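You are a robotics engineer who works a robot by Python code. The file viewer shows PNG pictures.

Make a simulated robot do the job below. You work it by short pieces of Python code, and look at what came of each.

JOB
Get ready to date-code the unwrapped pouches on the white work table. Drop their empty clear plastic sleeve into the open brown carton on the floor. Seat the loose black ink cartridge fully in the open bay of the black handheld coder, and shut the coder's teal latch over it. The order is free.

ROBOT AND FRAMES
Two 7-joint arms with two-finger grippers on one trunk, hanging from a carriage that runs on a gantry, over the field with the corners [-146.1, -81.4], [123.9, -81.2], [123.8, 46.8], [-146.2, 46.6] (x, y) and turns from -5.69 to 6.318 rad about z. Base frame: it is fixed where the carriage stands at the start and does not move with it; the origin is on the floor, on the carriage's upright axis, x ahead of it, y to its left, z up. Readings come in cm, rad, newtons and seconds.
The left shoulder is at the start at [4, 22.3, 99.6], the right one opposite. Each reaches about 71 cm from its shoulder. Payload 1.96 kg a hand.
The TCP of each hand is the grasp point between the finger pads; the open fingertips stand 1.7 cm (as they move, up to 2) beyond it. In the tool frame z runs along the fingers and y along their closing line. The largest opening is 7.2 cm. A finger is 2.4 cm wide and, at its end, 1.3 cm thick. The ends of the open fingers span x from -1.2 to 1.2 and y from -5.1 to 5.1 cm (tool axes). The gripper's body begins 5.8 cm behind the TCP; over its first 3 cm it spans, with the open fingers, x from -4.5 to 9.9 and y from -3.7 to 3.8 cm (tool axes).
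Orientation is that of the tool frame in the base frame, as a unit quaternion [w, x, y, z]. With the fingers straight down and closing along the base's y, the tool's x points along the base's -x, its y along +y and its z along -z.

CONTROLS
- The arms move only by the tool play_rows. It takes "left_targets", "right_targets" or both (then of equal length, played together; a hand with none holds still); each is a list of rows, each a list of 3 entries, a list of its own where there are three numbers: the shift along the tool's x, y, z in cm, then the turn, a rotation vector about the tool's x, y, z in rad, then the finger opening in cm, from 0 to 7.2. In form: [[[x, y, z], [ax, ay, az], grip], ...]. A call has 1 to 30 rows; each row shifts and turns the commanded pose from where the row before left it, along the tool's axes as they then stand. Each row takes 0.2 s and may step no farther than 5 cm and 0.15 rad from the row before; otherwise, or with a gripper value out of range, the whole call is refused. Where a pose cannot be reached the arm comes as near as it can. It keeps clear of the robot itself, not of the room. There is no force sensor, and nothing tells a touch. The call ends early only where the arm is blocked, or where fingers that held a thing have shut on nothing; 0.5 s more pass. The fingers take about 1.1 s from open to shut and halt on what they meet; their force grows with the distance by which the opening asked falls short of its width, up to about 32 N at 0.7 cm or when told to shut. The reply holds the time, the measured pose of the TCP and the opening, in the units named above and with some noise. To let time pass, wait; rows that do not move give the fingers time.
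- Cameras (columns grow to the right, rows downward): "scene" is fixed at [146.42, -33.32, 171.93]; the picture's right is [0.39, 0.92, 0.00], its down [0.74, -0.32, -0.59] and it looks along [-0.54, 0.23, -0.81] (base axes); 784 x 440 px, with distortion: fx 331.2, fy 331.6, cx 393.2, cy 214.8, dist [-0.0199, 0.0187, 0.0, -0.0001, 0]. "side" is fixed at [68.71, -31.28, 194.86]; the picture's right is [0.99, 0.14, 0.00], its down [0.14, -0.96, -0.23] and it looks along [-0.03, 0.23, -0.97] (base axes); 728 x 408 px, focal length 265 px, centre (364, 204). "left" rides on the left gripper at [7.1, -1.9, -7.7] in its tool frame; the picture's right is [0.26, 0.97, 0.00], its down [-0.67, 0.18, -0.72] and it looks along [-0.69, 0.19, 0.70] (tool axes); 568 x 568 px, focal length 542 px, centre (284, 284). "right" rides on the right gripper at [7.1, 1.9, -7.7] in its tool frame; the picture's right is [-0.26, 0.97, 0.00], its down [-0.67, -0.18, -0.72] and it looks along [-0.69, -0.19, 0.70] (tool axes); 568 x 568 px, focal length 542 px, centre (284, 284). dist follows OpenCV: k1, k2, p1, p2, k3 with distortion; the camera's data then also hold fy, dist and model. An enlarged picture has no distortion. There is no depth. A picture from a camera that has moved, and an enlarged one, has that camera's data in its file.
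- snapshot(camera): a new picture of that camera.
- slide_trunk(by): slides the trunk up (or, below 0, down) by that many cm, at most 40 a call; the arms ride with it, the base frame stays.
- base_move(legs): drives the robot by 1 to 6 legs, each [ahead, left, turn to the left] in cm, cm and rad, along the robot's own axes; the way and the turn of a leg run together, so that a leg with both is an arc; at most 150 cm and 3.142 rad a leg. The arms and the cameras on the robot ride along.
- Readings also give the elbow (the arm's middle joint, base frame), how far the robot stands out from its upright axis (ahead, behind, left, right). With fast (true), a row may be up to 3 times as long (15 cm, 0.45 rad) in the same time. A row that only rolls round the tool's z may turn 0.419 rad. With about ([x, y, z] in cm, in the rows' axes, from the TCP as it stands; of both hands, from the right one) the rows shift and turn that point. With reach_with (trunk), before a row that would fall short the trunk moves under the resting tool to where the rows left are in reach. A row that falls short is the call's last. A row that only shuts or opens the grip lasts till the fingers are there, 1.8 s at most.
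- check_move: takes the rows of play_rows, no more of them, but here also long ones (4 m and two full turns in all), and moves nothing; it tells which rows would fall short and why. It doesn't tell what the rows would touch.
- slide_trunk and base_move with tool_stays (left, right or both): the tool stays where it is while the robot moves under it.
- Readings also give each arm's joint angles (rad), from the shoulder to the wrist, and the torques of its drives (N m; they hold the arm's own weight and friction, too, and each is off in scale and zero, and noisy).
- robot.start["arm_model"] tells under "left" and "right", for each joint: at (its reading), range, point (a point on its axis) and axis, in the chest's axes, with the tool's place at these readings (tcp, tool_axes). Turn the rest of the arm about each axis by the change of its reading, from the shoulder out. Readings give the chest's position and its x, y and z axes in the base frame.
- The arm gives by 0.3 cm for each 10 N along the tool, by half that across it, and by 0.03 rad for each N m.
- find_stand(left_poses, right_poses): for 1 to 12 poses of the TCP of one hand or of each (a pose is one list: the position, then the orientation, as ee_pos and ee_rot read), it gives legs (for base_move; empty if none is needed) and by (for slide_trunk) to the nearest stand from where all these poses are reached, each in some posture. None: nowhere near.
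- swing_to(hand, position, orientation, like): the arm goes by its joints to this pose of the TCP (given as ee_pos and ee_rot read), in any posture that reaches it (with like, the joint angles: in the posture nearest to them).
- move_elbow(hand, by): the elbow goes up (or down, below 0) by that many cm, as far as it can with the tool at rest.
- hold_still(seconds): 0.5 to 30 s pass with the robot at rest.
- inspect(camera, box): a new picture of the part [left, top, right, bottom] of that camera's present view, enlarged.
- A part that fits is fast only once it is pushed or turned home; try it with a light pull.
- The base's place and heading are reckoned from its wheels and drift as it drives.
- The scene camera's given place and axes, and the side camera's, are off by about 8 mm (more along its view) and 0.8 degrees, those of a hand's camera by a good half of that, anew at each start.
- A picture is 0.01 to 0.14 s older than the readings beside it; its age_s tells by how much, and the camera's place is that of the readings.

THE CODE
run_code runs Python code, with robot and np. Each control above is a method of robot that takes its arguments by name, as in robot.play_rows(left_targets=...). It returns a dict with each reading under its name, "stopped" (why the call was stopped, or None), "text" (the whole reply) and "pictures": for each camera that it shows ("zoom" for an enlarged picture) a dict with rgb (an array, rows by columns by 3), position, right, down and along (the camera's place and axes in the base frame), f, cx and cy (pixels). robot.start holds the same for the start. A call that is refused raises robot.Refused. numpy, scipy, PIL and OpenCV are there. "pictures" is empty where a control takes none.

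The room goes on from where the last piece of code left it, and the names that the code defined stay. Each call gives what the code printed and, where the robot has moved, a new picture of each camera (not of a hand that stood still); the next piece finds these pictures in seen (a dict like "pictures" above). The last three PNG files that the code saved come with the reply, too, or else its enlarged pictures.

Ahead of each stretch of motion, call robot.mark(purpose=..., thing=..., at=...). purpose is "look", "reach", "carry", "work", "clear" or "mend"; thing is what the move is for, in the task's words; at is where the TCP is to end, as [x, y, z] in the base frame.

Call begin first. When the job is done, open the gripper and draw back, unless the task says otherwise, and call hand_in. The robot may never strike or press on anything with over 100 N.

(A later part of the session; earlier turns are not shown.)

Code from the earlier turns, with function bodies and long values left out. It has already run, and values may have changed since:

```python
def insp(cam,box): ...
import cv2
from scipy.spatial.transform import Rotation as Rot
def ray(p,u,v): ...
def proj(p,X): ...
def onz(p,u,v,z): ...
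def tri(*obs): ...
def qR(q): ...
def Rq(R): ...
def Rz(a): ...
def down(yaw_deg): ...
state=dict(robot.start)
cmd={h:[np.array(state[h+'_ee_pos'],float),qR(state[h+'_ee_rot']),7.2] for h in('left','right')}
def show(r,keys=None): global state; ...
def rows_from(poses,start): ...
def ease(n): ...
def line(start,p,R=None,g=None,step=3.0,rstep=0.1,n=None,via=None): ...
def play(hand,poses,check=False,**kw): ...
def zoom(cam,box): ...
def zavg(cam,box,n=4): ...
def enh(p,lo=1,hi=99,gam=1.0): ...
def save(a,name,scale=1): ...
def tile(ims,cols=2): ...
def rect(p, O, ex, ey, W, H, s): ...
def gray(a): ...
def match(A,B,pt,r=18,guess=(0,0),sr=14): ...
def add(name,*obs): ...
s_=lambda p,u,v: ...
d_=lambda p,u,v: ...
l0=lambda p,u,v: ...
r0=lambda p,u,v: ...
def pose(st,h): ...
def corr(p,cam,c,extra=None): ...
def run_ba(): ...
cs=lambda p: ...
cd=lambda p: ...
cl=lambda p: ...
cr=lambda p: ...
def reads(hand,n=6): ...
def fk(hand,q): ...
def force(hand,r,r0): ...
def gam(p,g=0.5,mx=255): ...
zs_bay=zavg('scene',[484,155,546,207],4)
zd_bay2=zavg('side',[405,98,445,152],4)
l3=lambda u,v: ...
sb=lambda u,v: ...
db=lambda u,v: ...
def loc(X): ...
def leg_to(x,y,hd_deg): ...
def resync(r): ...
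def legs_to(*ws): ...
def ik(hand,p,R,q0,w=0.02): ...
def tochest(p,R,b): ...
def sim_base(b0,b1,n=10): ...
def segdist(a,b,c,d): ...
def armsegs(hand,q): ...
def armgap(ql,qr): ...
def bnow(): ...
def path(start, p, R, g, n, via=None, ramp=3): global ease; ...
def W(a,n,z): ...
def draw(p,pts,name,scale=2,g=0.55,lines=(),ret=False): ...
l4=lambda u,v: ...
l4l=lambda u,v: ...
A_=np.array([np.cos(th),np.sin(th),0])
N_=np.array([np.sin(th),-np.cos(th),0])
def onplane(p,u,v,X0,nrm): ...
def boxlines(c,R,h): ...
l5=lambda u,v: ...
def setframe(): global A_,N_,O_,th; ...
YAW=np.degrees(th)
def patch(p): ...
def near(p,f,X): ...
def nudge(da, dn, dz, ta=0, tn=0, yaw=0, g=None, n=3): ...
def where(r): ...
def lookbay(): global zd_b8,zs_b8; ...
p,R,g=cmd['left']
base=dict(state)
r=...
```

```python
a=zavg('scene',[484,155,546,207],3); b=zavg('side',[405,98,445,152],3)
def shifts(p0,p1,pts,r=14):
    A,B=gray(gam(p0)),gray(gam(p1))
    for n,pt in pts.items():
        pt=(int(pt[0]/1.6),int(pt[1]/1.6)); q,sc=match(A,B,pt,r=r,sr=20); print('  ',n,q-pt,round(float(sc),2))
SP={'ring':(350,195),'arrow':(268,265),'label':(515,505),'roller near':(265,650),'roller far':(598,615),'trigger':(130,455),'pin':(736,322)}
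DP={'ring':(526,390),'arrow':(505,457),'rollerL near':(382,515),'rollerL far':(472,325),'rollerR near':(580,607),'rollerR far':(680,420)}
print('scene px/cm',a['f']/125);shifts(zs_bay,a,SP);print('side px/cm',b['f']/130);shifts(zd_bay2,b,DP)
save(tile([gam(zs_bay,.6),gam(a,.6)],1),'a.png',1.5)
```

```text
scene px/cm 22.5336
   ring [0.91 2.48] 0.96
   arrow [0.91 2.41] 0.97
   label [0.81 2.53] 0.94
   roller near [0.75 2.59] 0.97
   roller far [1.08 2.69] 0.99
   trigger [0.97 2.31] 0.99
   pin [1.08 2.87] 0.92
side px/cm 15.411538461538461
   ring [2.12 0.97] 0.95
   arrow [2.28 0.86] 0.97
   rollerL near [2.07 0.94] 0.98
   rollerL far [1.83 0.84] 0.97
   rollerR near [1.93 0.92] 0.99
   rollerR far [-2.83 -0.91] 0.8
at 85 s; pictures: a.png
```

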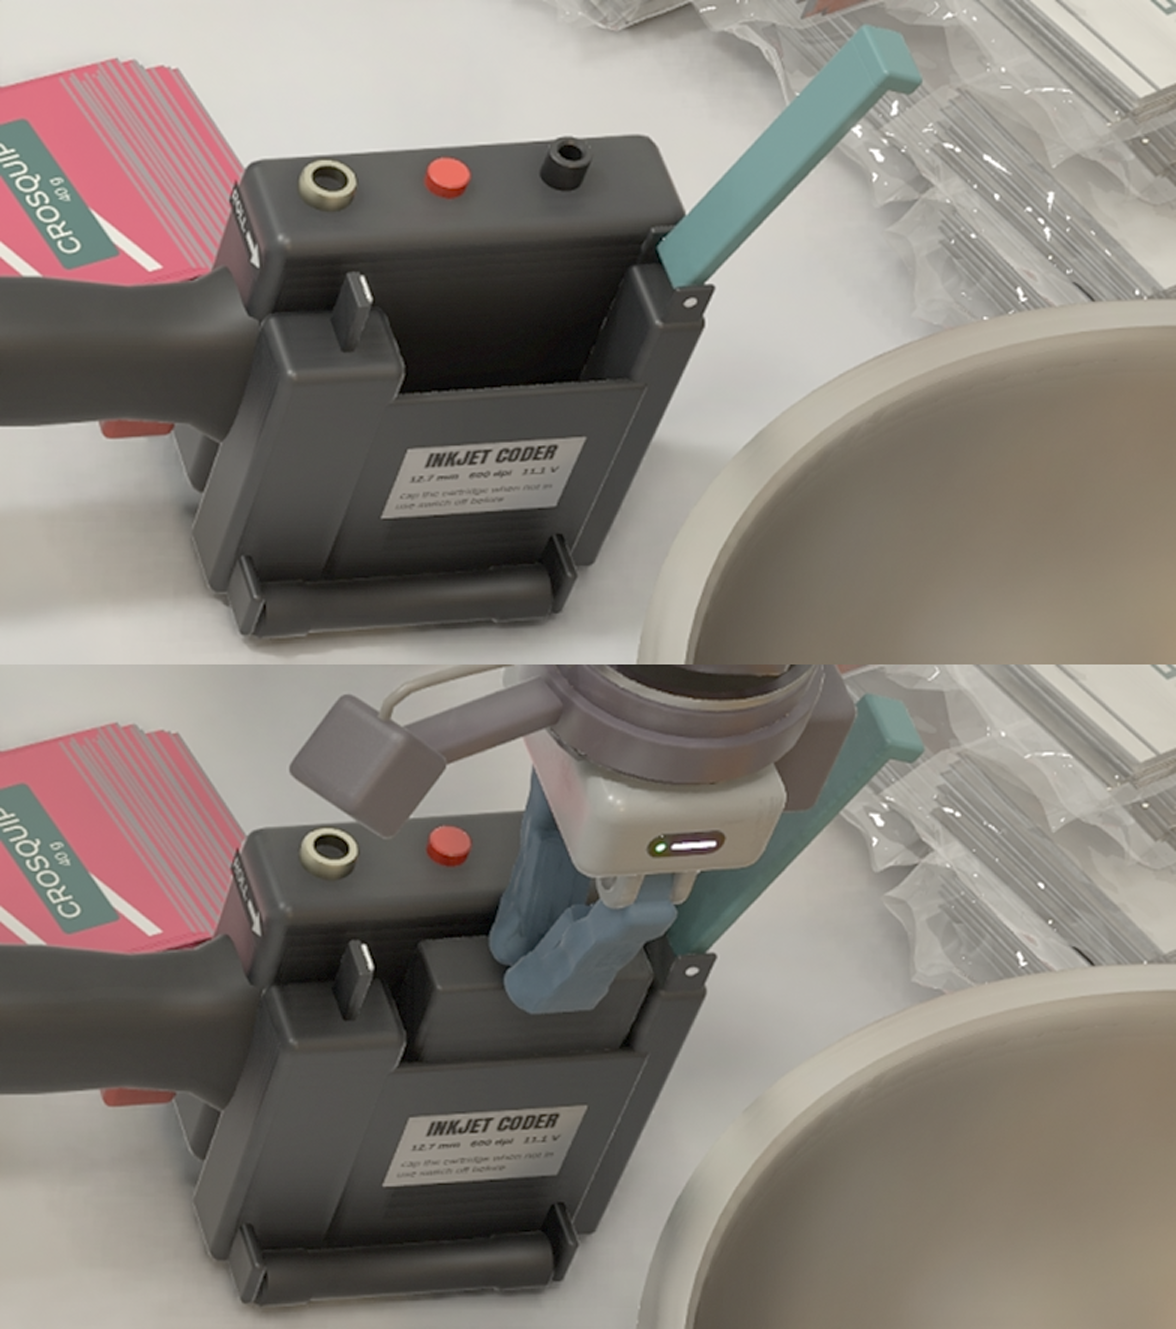

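```python
zs_p1=zs_b8
r=play('left',line(cmd['left'],W(1.75,3.9,87.1),n=3)); where(r)
lookbay()
A,B=gray(gam(zs_p1)),gray(gam(zs_b8))
for n,X in (('cart corner',W(-1.2,4.1,86)),('pin',W(5.54,4.5,86.5)),('catch',W(-3,3.4,86.3))):
    pt=proj(cs(zs_b8),X).astype(int); q,sc=match(A,B,pt,r=18,sr=25); print(n,(q-pt)/(zs_b8['f']/125),sc)
```

```text
t 86.0 stopped: None
   left_ee_pos [91.58, 33.33, 87.95]
   left_ee_rot [0.001, -0.583, 0.813, 0.001]
   left_gripper_width 0.0
   left_joint angles [2.822, 0.555, -0.22, 1.765, 0.642, -0.791, 0.597]
   left_joint torques [1.47, -2.77, -0.21, -0.99, 0.55, 0.4, 0.16]
   left_elbow [69.24, 31.92, 119.51]
   left joints allow a turn about the tool's z of [4.363, -2.618]
   robot x, y, heading [47.0, -0.02, -0.26]
   chest position [46.98, 0.05, 99.6]
   err [ 0.1  -0.13  0.85] rot err [0.0028, -0.0005, -0.0002]
   TCP loc [ 1.65  4.03 87.95] tilt a,n 0.0028 -0.0005 yaw 71.29 F a,n,z [  3.34  -1.78 -20.91]
cart corner [0.05 0.12] 0.9956356
pin [0.05 0.13] 0.98171127
catch [0.05 0.12] 0.9961762
at 86 s; pictures: scene, side, a.png
```

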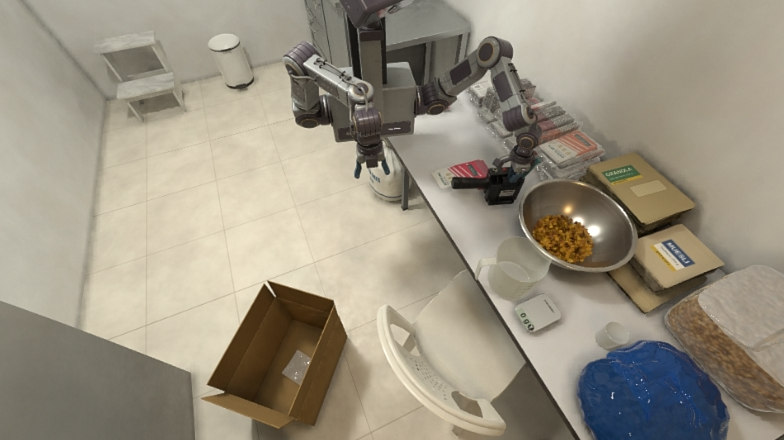

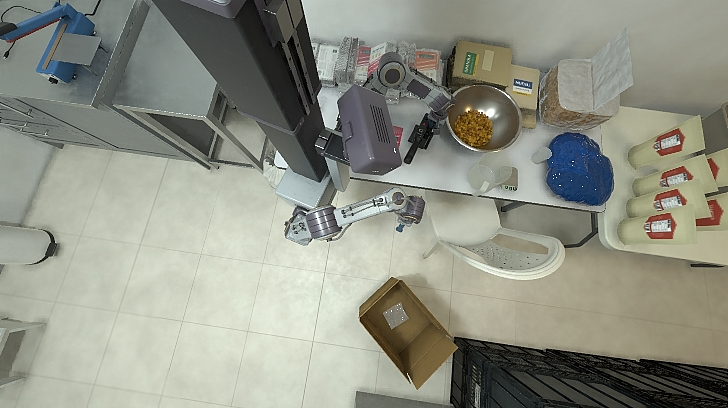

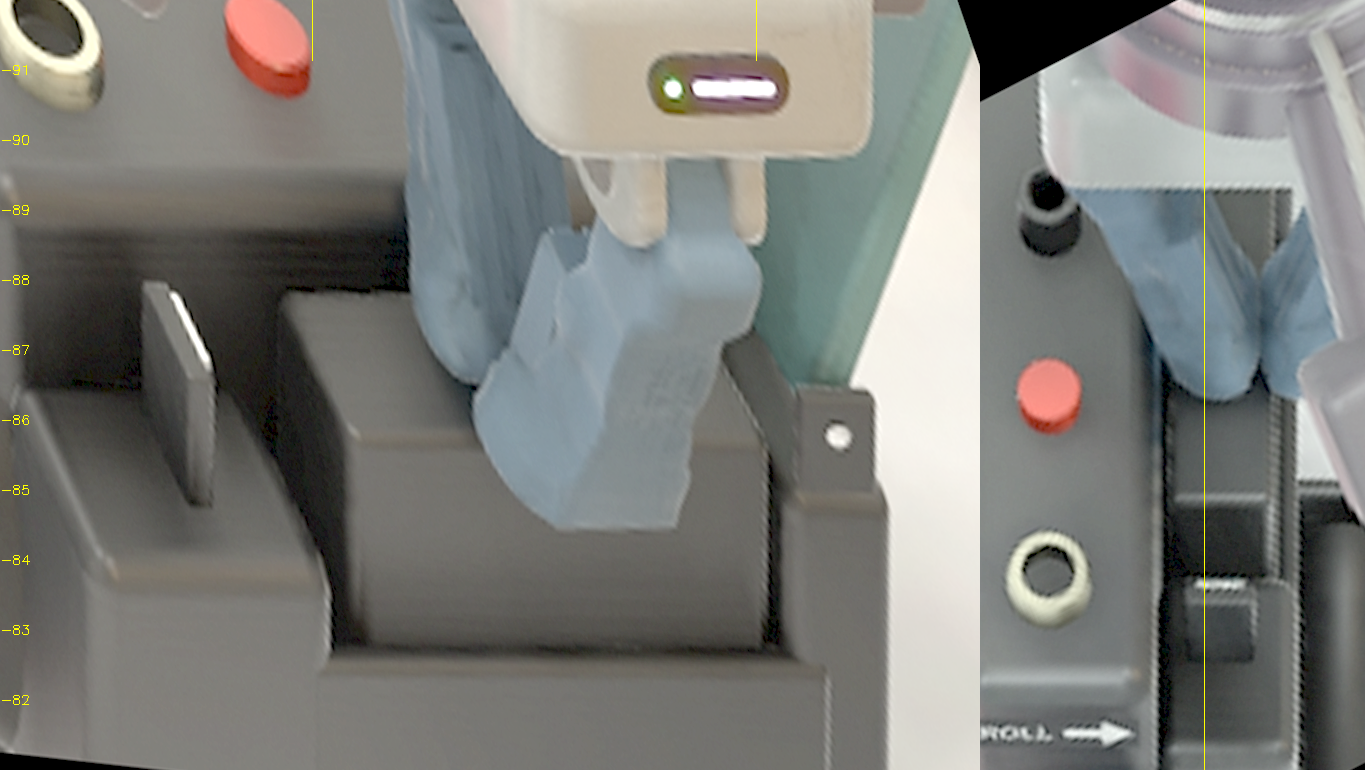

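```python
s=50
im=gam(rect(cs(zs_bay),W(-7,3.93,97),A_,[0,0,-1],20,24,s),.6).copy()
for a in range(-6,13,2): cv2.putText(im,'|%d'%a,(int((a+7)*s)-2,12),0,0.45,(255,0,0),1)
for z in range(74,97,2): cv2.putText(im,'-%d'%z,(0,int((97-z)*s)+4),0,0.45,(255,0,0),1)
H=np.array([5.54,86.52])
def um(phi): f=np.radians(phi); return np.array([-np.cos(f),np.sin(f)]),np.array([np.sin(f),np.cos(f)])
u,m=um(113)
poly=[(0,-.27),(8.2,-.27),(8.2,1.0),(7.5,1.0),(7.5,.27),(0,.27)]
pts=np.array([H+u*a+m*b for a,b in poly]); cv2.polylines(im,[np.int32(np.c_[(pts[:,0]+7)*s,(97-pts[:,1])*s])],True,(255,0,0),1)
save(im,'a.png')
print('roller',loc(onz(cs(zs_bay),285/1.6,645/1.6,76.3)),loc(onz(cs(zs_bay),587/1.6,625/1.6,76.3)))
```

```text
roller [-3.92  5.74 76.3 ] [ 4.23  5.82 76.3 ]
at 86 s; pictures: a.png
```

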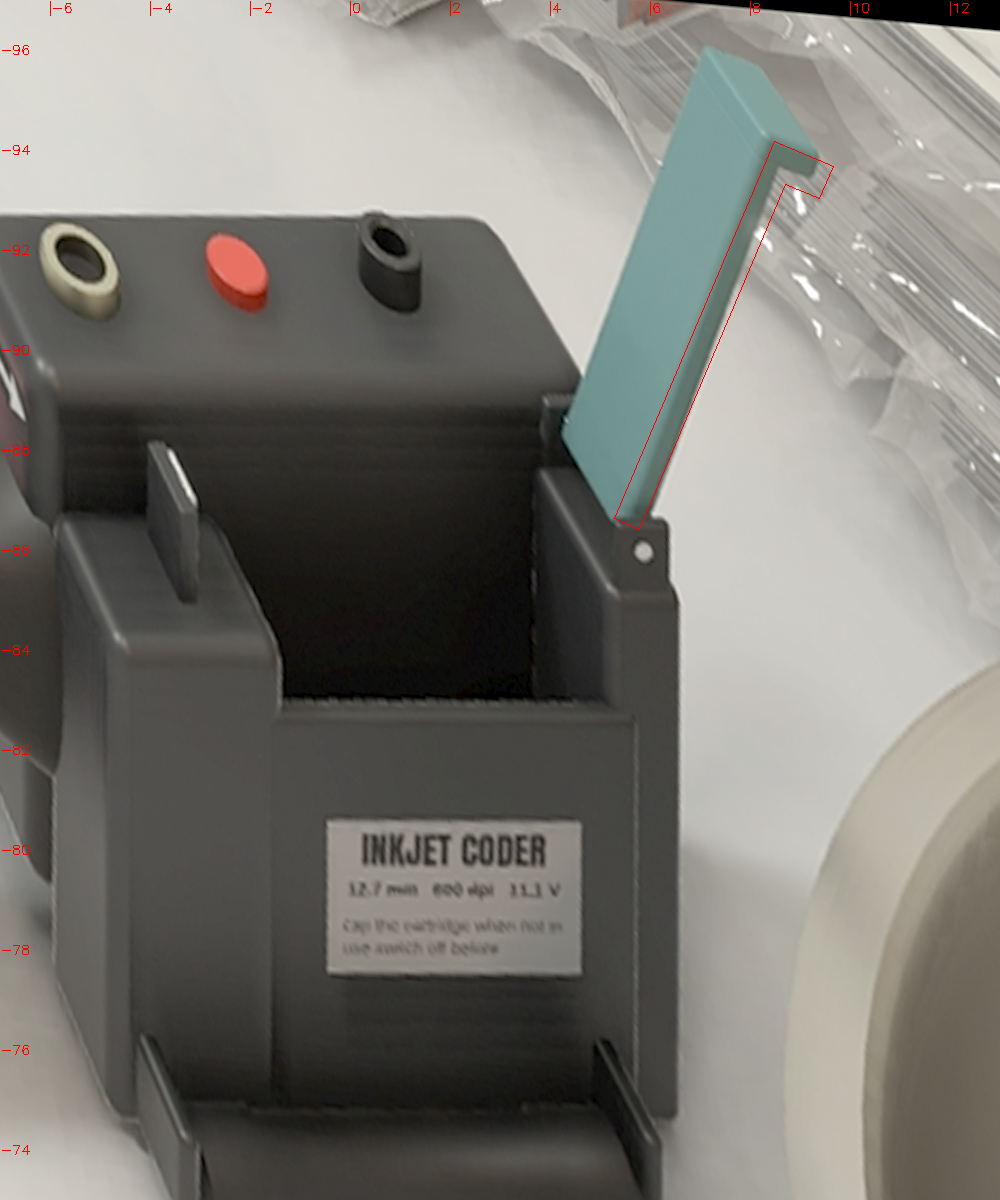

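```python
from scipy.interpolate import PchipInterpolator,CubicSpline
def spline(start,wps,n,R=None,g=None,ramp=2):
    P=np.array([start[0]]+[np.array(w,float) for w in wps]); d=np.r_[0,np.cumsum(np.linalg.norm(np.diff(P,axis=0),axis=1))]
    f=PchipInterpolator(d,P); ss=np.linspace(0,d[-1],400); L=np.r_[0,np.cumsum(np.linalg.norm(np.diff(f(ss),axis=0),axis=1))]
    v=np.minimum(1,np.minimum(np.arange(1,n+1),np.arange(n,0,-1))/float(ramp)); s=np.cumsum(v)/v.sum()
    R0=start[1]; rv=Rot.from_matrix(R0.T@(R0 if R is None else R)).as_rotvec()
    return [(f(np.interp(x*L[-1],L,ss)),R0@Rot.from_rotvec(rv*x).as_matrix(),start[2] if g is None else g) for x in s]
ps=spline(cmd['left'],[W(1.75,3.9,90),W(3.3,3.9,95),W(7,3.9,97.6),W(10.3,3.9,97.3),W(12,3.93,95.3),W(11.8,3.95,93.5)],14)
print(np.array([loc(p) for p,_,_ in ps]))
c=play('left',ps,check=True)
if 'every row is in reach' in c['text']:
    robot.mark(purpose='reach',thing="coder's teal latch",at=[float(x) for x in ps[-1][0]])
    r=play('left',ps); where(r)
    def looklatch(nn=4.23):
        global zs_l9,zd_l9
        zs_l9=zavg('scene',[484,155,546,207],3); zd_l9=zavg('side',[405,98,445,152],3)
        shifts(zs_bay,zs_l9,{k:SP[k] for k in('arrow','label','roller near','roller far','trigger')}); shifts(zd_bay2,zd_l9,{k:DP[k] for k in('arrow','rollerL near','rollerR near')})
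        s=45; im=gam(rect(cs(zs_l9),W(-7,nn,97),A_,[0,0,-1],21,18,s),.6).copy()
        for a in range(-6,13,2): cv2.putText(im,'|%d'%a,(int((a+7)*s)-2,12),0,0.45,(255,0,0),1)
        for z in range(80,97,1): cv2.putText(im,'-%d'%z,(0,int((97-z)*s)+4),0,0.45,(255,0,0),1)
        im2=gam(rect(cd(zd_l9),W(14,-3,86),N_,-A_,12,27,30),.6)
        save(np.hstack([im,im2]),'a.png')
    looklatch()
```

```text
[[ 1.75  3.9  87.9 ]
 [ 1.75  3.9  89.5 ]
 [ 1.84  3.9  91.09]
 [ 2.22  3.9  92.64]
 [ 2.82  3.9  94.12]
 [ 3.64  3.9  95.48]
 [ 4.77  3.9  96.61]
 [ 6.14  3.9  97.42]
 [ 7.71  3.9  97.58]
 [ 9.3   3.9  97.46]
 [10.83  3.91 97.05]
 [11.86  3.93 95.85]
 [11.96  3.93 94.28]
 [11.8   3.95 93.5 ]]
every row is in reach
t 89.4 stopped: None
   left_ee_pos [94.74, 42.91, 93.5]
   left_ee_rot [0.0, -0.583, 0.812, 0.001]
   left_gripper_width 0.0
   left_joint angles [2.676, 0.536, -0.435, 1.262, 0.586, -1.154, 0.318]
   left_joint torques [7.82, -9.58, 1.22, -7.22, -0.01, -0.04, 0.11]
   left_elbow [71.75, 31.0, 117.92]
   left joints allow a turn about the tool's z of [4.712, -3.316]
   robot x, y, heading [47.0, -0.02, -0.26]
   chest position [47.04, 0.06, 99.57]
   err [-0.01 -0.06  0.  ] rot err [0.0016, 0.0012, 0.0009]
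   TCP loc [11.74  3.96 93.5 ] tilt a,n 0.0012 -0.0016 yaw 71.36 F a,n,z [ 0.75 -1.8   5.55]
   arrow [0.1  0.37] 0.97
   label [0.14 0.9 ] 0.97
   roller near [0.08 0.91] 0.98
   roller far [0.43 0.73] 0.99
   trigger [0.67 0.59] 0.99
   arrow [ 0.33 -0.01] 0.97
   rollerL near [0.42 0.11] 0.97
   rollerR near [0.49 0.17] 0.98
at 89 s; pictures: scene, left, side, a.png
```

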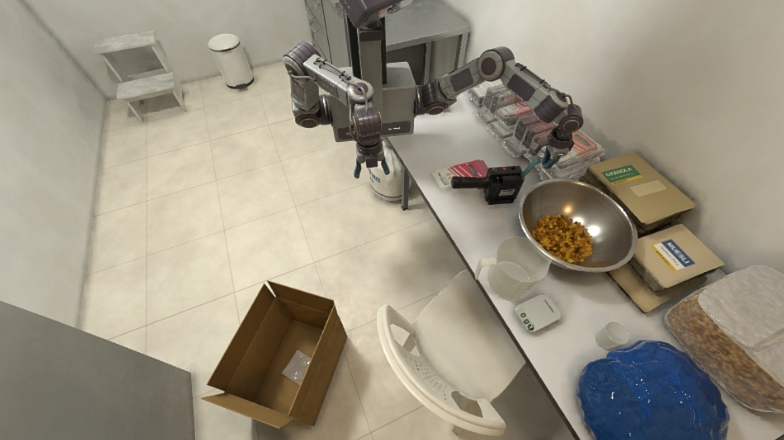

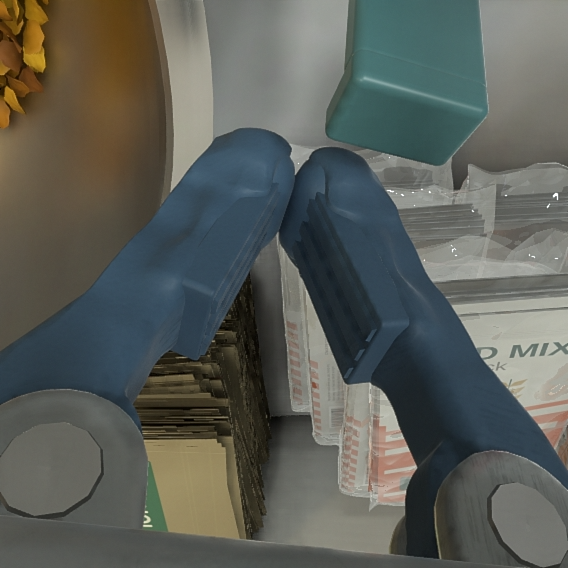

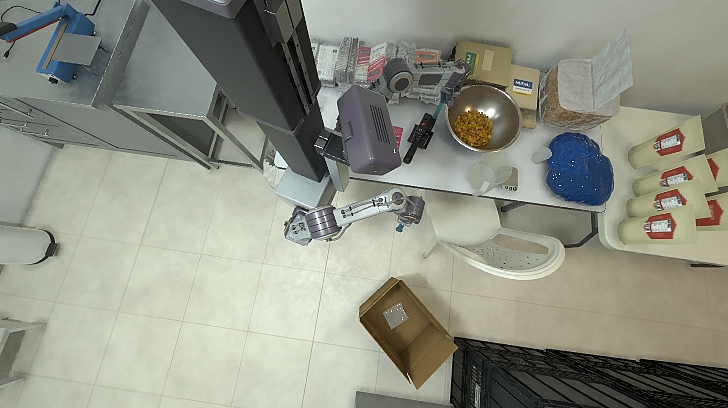

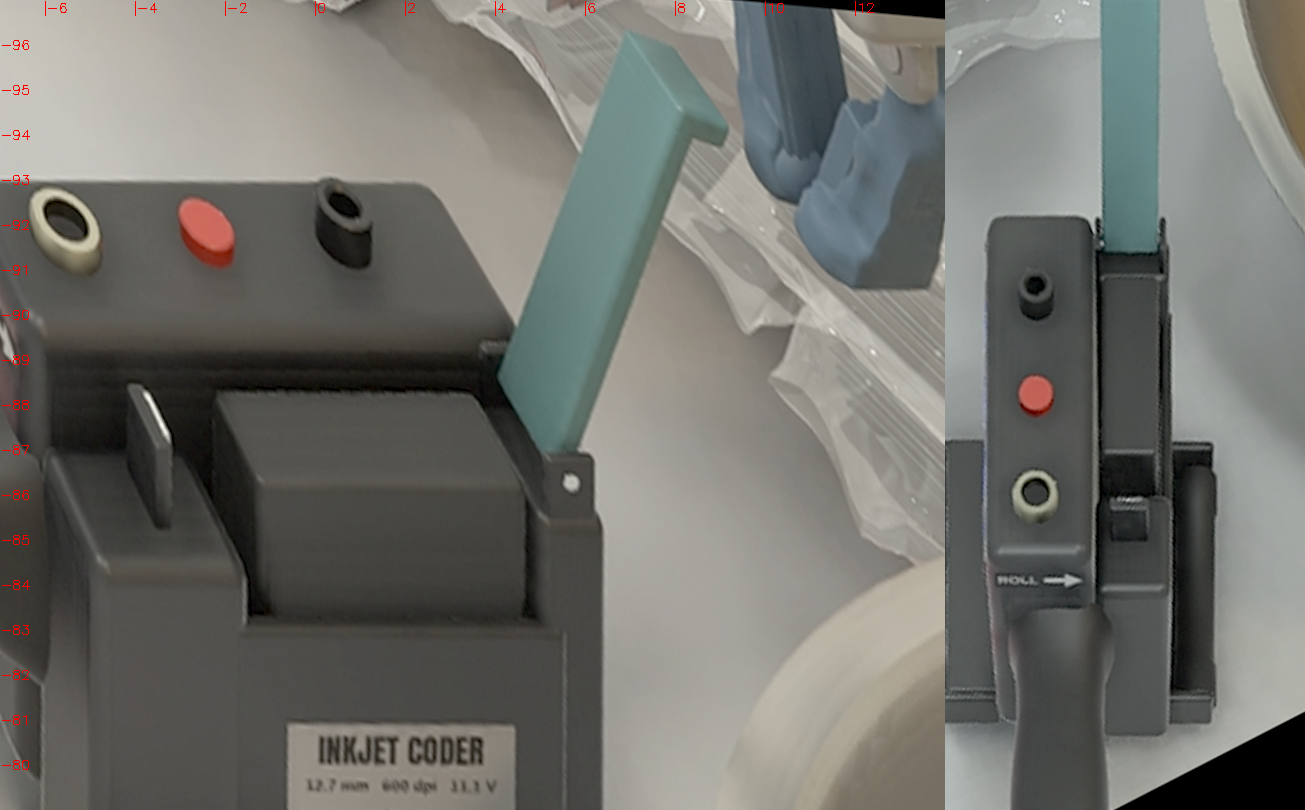

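```python
NL=3.72
def arcp(phi,r=6.1):
    u,m=um(phi); c=H+r*u+1.42*m; return W(c[0],NL,c[1]+0.7)
base=dict(state)
robot.mark(purpose='work',thing="coder's teal latch",at=[float(x) for x in arcp(0)])
ps=spline(cmd['left'],[W(10.5,NL,93.4),arcp(90),arcp(82)],8)
r=play('left',ps); where(r); looklatch(3.96)
```

```text
t 91.4 stopped: None
   left_ee_pos [92.62, 37.56, 93.44]
   left_ee_rot [0.0, -0.583, 0.812, 0.001]
   left_gripper_width 0.0
   left_joint angles [2.829, 0.483, -0.339, 1.539, 0.656, -1.025, 0.428]
   left_joint torques [7.08, -9.58, 2.03, -6.92, 0.03, -0.15, 0.12]
   left_elbow [69.17, 30.59, 120.17]
   left joints allow a turn about the tool's z of [4.538, -2.967]
   robot x, y, heading [47.0, -0.02, -0.26]
   chest position [47.03, 0.06, 99.57]
   err [-0.09 -0.08 -0.02] rot err [0.0016, 0.0012, 0.0009]
   TCP loc [ 5.99  3.66 93.44] tilt a,n 0.0012 -0.0016 yaw 71.36 F a,n,z [-0.85 -0.06 -0.67]
   arrow [0.1  0.38] 0.97
   label [0.14 0.9 ] 0.97
   roller near [0.07 0.91] 0.98
   roller far [0.42 0.73] 0.99
   trigger [0.67 0.59] 0.99
   arrow [ 0.32 -0.  ] 0.96
   rollerL near [0.42 0.11] 0.97
   rollerR near [0.49 0.17] 0.98
at 91 s; pictures: scene, left, side, a.png
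```

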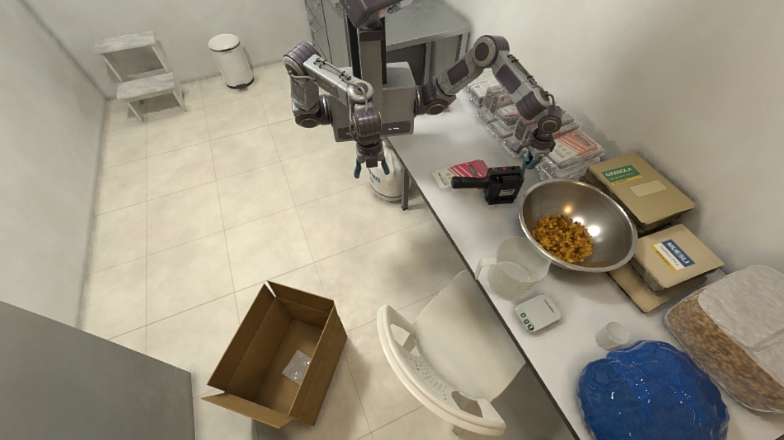

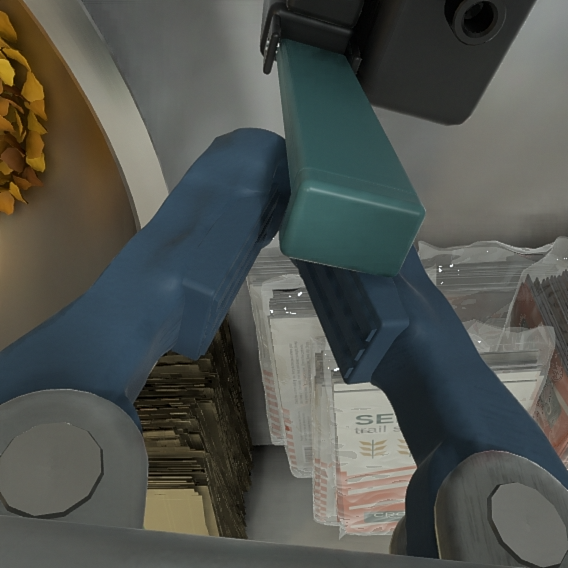

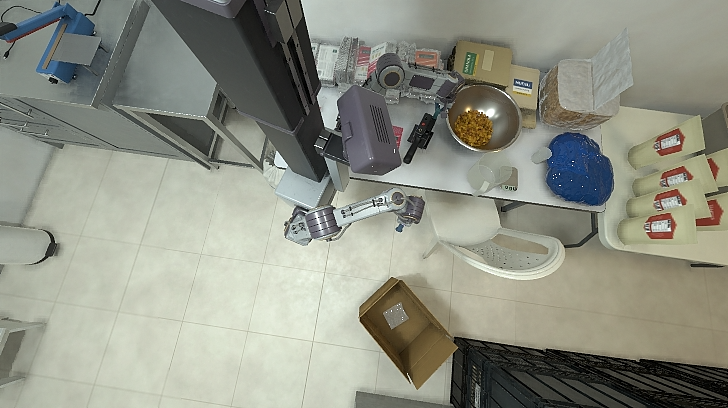

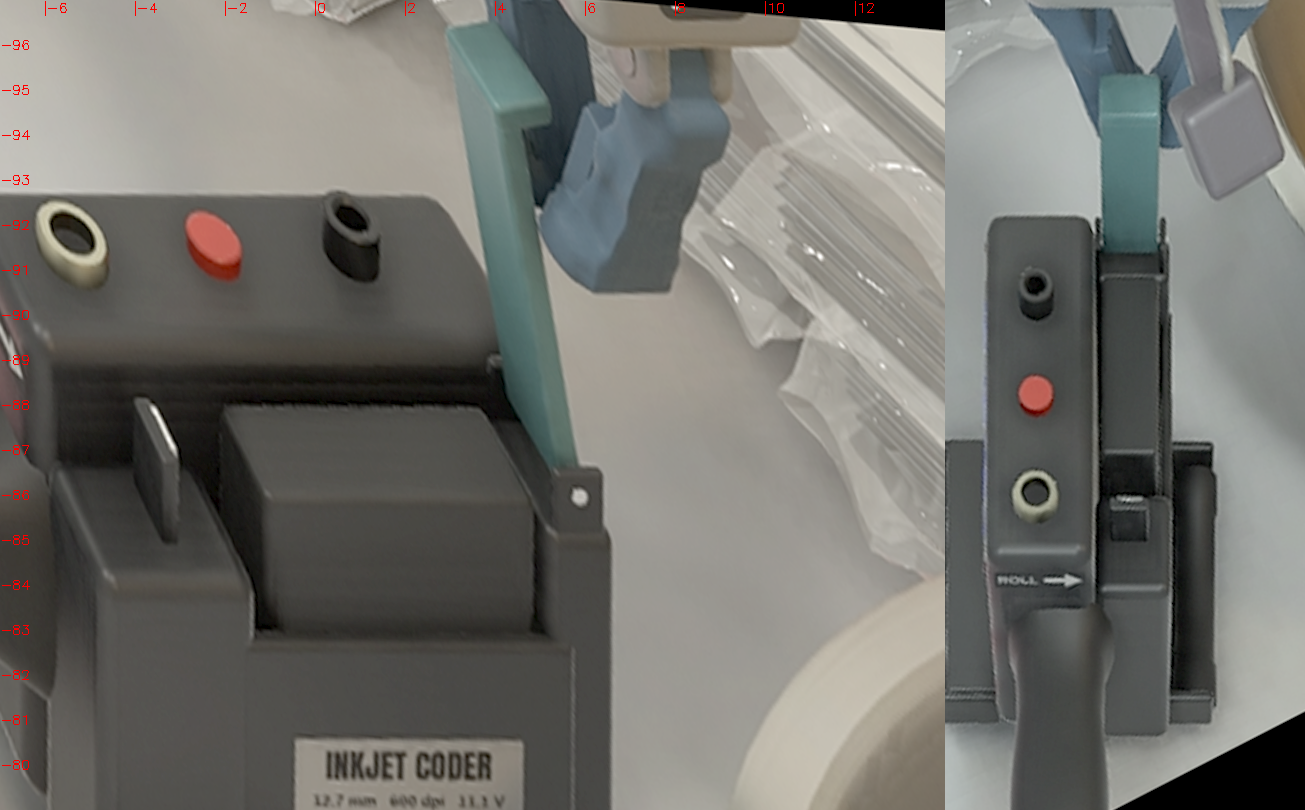

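```python
ps=spline(cmd['left'],[arcp(f) for f in (70,58,46,34,22,12)],11)
r=play('left',ps); where(r); looklatch(3.96)
```

```text
t 94.1 stopped: None
   left_ee_pos [90.63, 31.8, 89.84]
   left_ee_rot [0.0, -0.583, 0.812, 0.001]
   left_gripper_width 0.0
   left_joint angles [2.887, 0.513, -0.194, 1.81, 0.668, -0.831, 0.632]
   left_joint torques [6.8, -7.34, 2.34, -6.02, -0.07, -0.02, 0.09]
   left_elbow [67.88, 31.07, 120.58]
   left joints allow a turn about the tool's z of [4.189, -2.618]
   robot x, y, heading [47.0, -0.02, -0.26]
   chest position [47.04, 0.06, 99.57]
   err [-0.08  0.06 -0.04] rot err [0.0016, 0.0012, 0.0009]
   TCP loc [-0.1   3.62 89.84] tilt a,n 0.0012 -0.0016 yaw 71.36 F a,n,z [-0.82  0.68 -4.57]
   arrow [0.1  0.37] 0.96
   label [0.16 0.92] 0.97
   roller near [0.07 0.95] 0.98
   roller far [0.44 0.76] 0.99
   trigger [0.65 0.62] 0.99
   arrow [ 0.33 -0.  ] 0.96
   rollerL near [0.41 0.12] 0.97
   rollerR near [0.5  0.23] 0.98
at 94 s; pictures: scene, left, side, a.png
```

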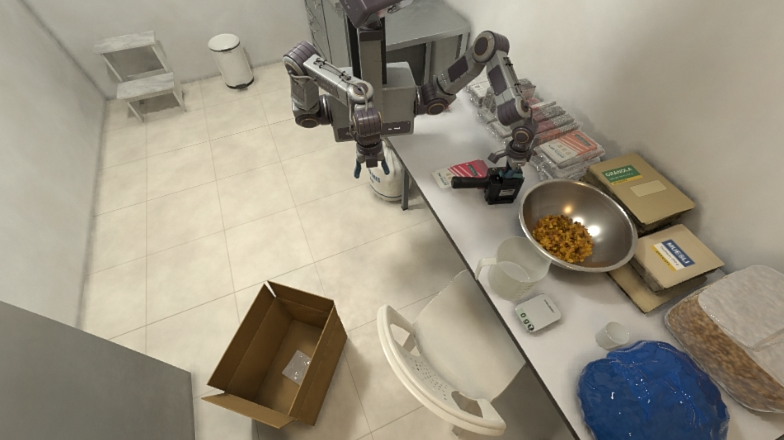

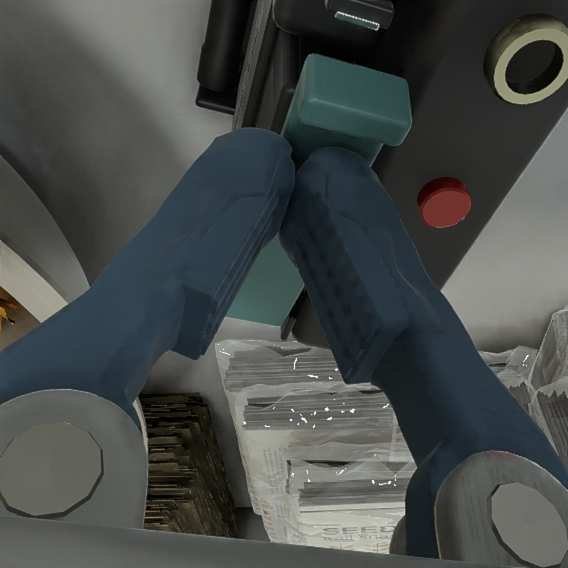

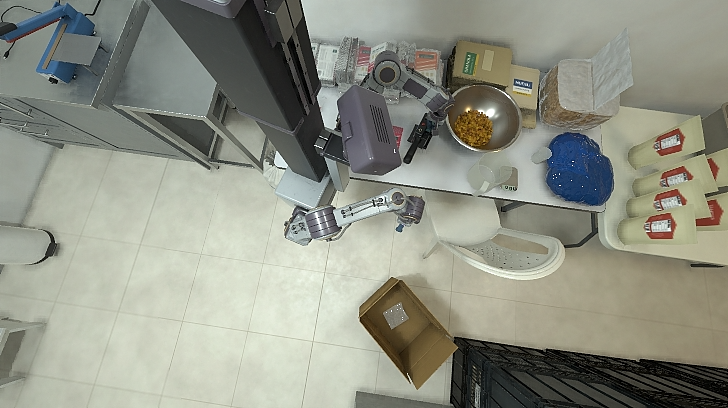

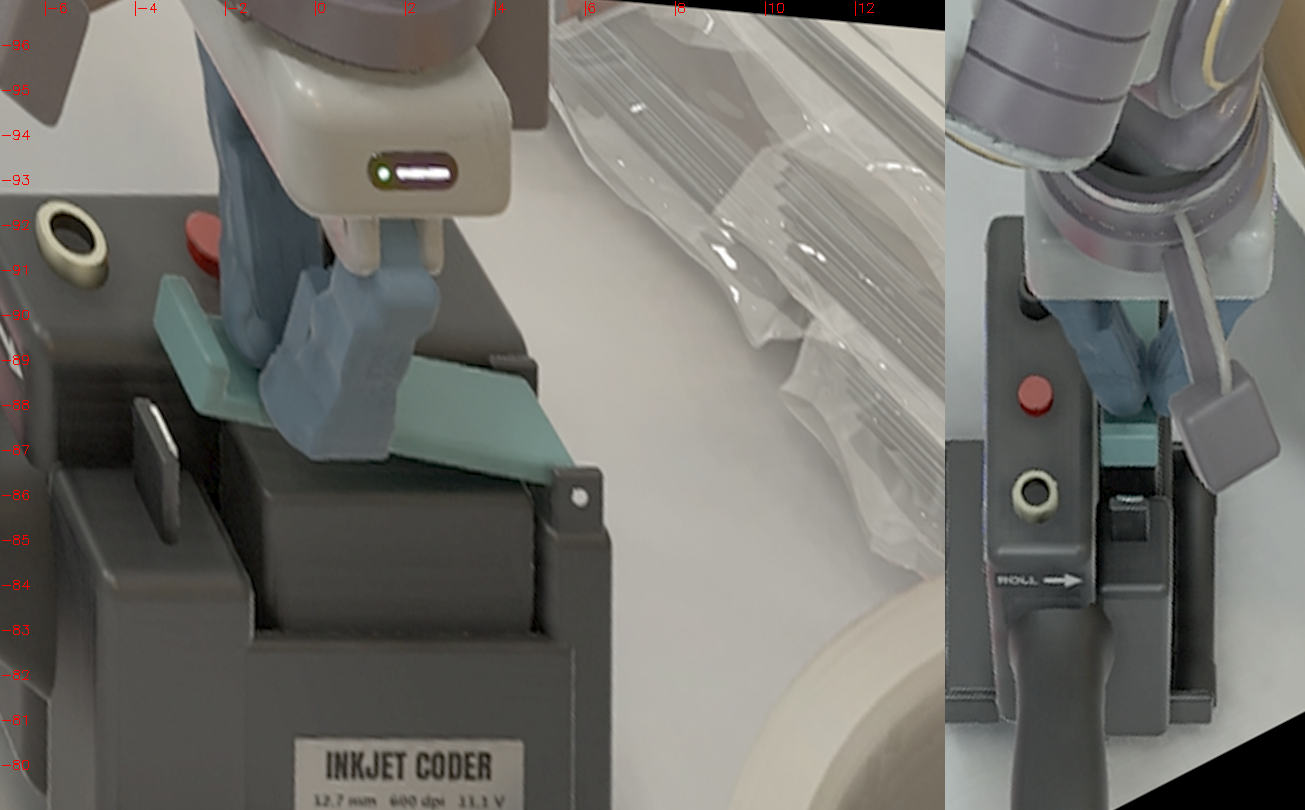

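```python
base=dict(state)
r=play('left',line(cmd['left'],W(-0.25,NL+0.05,88.55),n=5)); where(r)
if force('left',r,base)[2]>-12:
    r=play('left',line(cmd['left'],W(-0.25,NL+0.05,88.15),n=2)); where(r)
looklatch(3.96)
zl_c=zavg('left',[220,0,460,240],3); save(gam(zl_c,.6),'b.png',1.5)
```

```text
t 95.5 stopped: None
   left_ee_pos [90.6, 31.51, 88.71]
   left_ee_rot [0.0, -0.583, 0.812, 0.001]
   left_gripper_width 0.0
   left_joint angles [2.864, 0.532, -0.187, 1.827, 0.658, -0.791, 0.649]
   left_joint torques [6.41, -7.28, 2.3, -5.47, -0.06, -0.01, 0.11]
   left_elbow [68.52, 31.39, 120.34]
   left joints allow a turn about the tool's z of [4.189, -2.618]
   robot x, y, heading [47.0, -0.02, -0.26]
   chest position [47.04, 0.07, 99.58]
   err [-0.12 -0.1   0.16] rot err [0.0016, 0.0012, 0.0009]
   TCP loc [-0.38  3.69 88.71] tilt a,n 0.0012 -0.0016 yaw 71.36 F a,n,z [-0.06 -0.05 -1.55]
t 96.3 stopped: None
   left_ee_pos [90.77, 31.55, 88.52]
   left_ee_rot [0.0, -0.583, 0.812, 0.001]
   left_gripper_width 0.0
   left_joint angles [2.864, 0.534, -0.185, 1.829, 0.656, -0.787, 0.651]
   left_joint torques [2.76, -4.61, 1.09, -3.52, 0.14, 0.24, 0.12]
   left_elbow [68.52, 31.39, 120.34]
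   left joints allow a turn about the tool's z of [4.189, -2.618]
   robot x, y, heading [47.0, -0.02, -0.26]
   chest position [47.09, 0.07, 99.59]
   err [ 0.05 -0.06  0.37] rot err [0.0016, 0.0012, 0.0009]
   TCP loc [-0.29  3.84 88.52] tilt a,n 0.0012 -0.0016 yaw 71.36 F a,n,z [  1.53   0.17 -13.45]
   arrow [0.87 2.45] 0.97
   label [1.15 2.45] 0.94
   roller near [0.74 2.51] 0.97
   roller far [1.1  2.68] 0.99
   trigger [1.02 2.28] 0.99
   arrow [2.23 0.89] 0.97
   rollerL near [2.06 0.93] 0.98
   rollerR near [1.92 0.9 ] 0.99
at 97 s; pictures: scene, left, side, a.png, b.png
```

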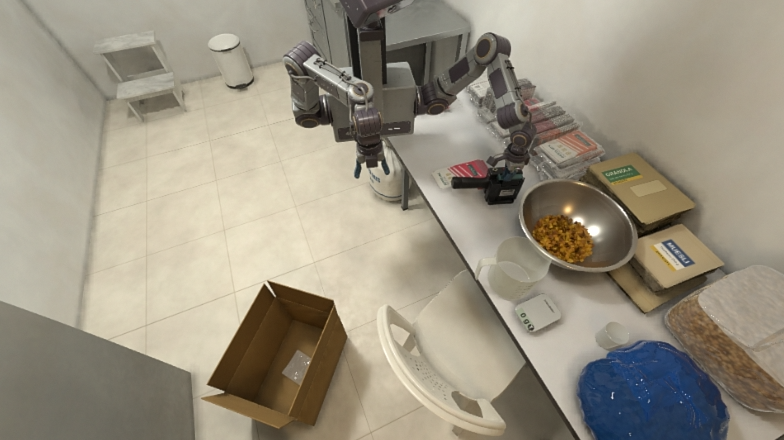

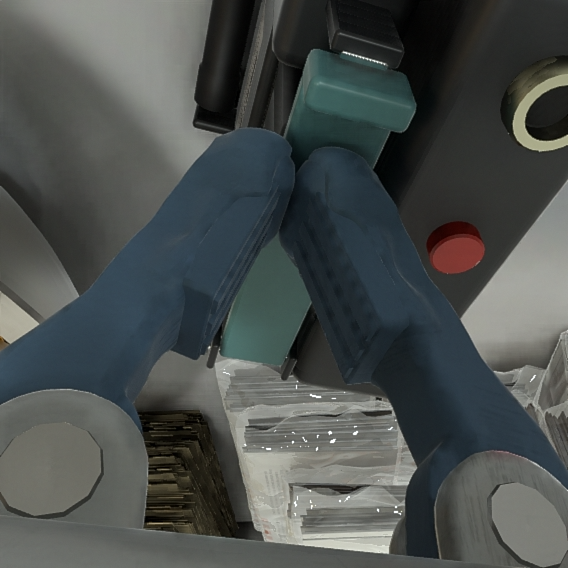

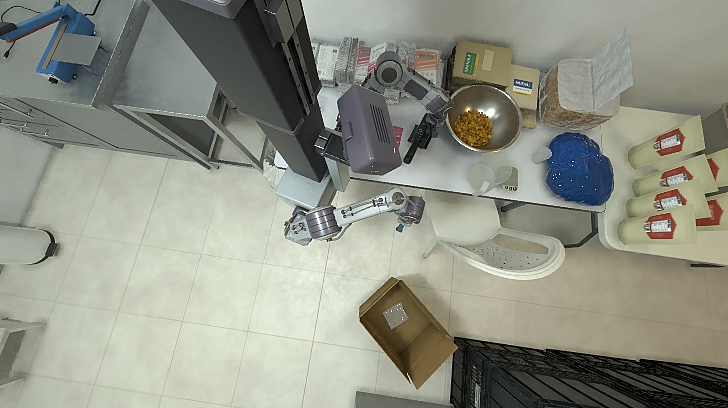

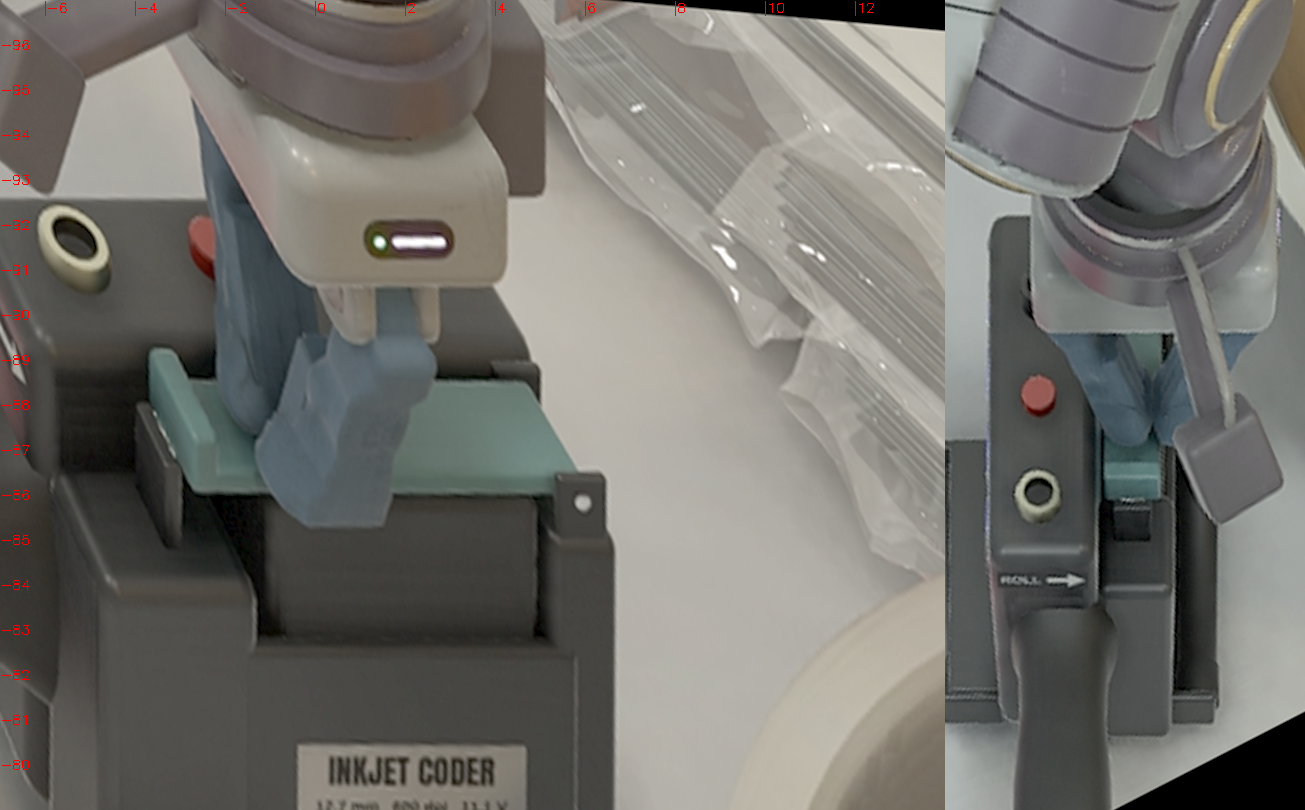

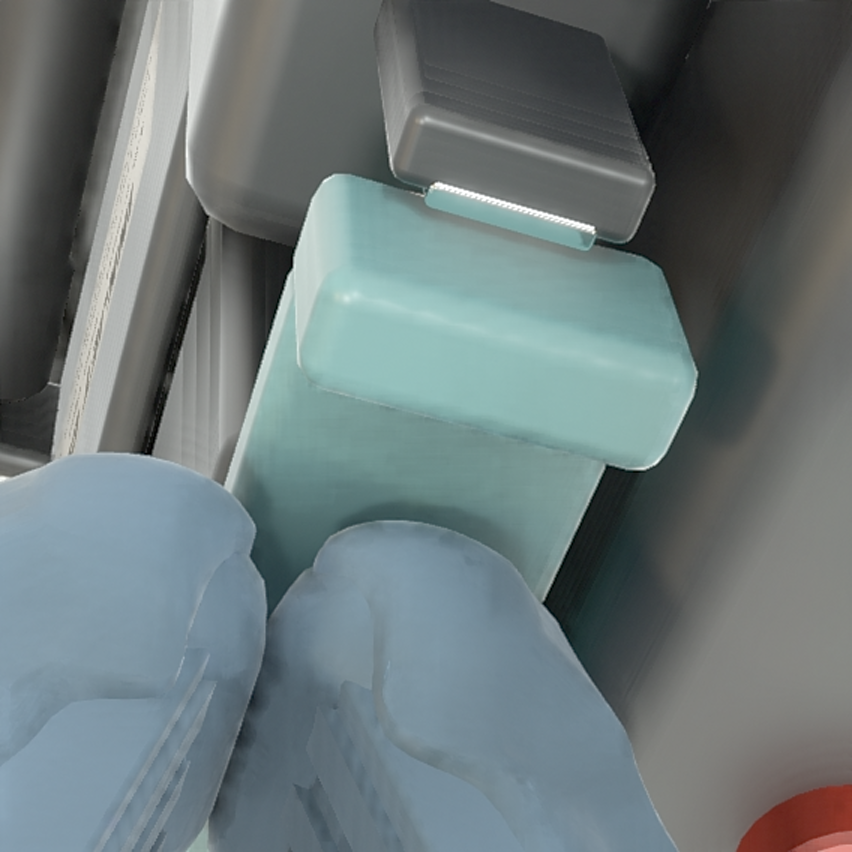

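```python
zs_pressed=zavg('scene',[488,162,530,190],3)
robot.mark(purpose='clear',thing="coder's teal latch",at=[72,30,104])
r=play('left',line(cmd['left'],W(-0.25,NL,96),n=5)); where(r)
looklatch(3.96)
zs_free=zavg('scene',[488,162,530,190],3)
A,B=gray(gam(zs_pressed)),gray(gam(zs_free))
for n,X in (('tab',W(-2.5,3.6,87.0)),('pin',W(5.54,4.5,86.5)),('block',W(-4.7,4.3,84.4))):
    pt=proj(cs(zs_free),X).astype(int); q,sc=match(A,B,pt,r=16,sr=25); print(n,(q-pt)/(zs_free['f']/125),sc)
save(gam(zs_free,.55),'b.png',1.6)
```

```text
t 98.0 stopped: None
   left_ee_pos [90.63, 31.67, 96.01]
   left_ee_rot [0.0, -0.583, 0.812, 0.001]
   left_gripper_width 0.0
   left_joint angles [2.955, 0.401, -0.211, 1.714, 0.714, -1.031, 0.569]
   left_joint torques [5.83, -7.79, 2.22, -7.4, 0.01, -0.13, 0.09]
   left_elbow [66.15, 29.14, 122.34]
   left joints allow a turn about the tool's z of [4.538, -2.793]
   robot x, y, heading [47.0, -0.02, -0.26]
   chest position [47.03, 0.06, 99.57]
   err [-0.04  0.04  0.01] rot err [0.0016, 0.0012, 0.0009]
   TCP loc [-0.22  3.67 96.01] tilt a,n 0.0012 -0.0016 yaw 71.36 F a,n,z [ 0.14 -0.49  2.14]
   arrow [-0.01 -0.21] 0.98
   label [-0.21 -0.34] 0.96
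   roller near [-0.16 -0.19] 0.98
   roller far [ 0.09 -0.12] 0.99
   trigger [ 0.38 -0.41] 0.99
   arrow [-0.07 -0.03] 0.98
   rollerL near [-0.1  -0.03] 0.98
   rollerR near [-0.23 -0.13] 0.99
tab [-0.   -0.14] 0.8924531
pin [-0.05 -0.14] 0.9719575
block [-0.04 -0.12] 0.95849866
at 98 s; pictures: scene, left, side, a.png, b.png
```

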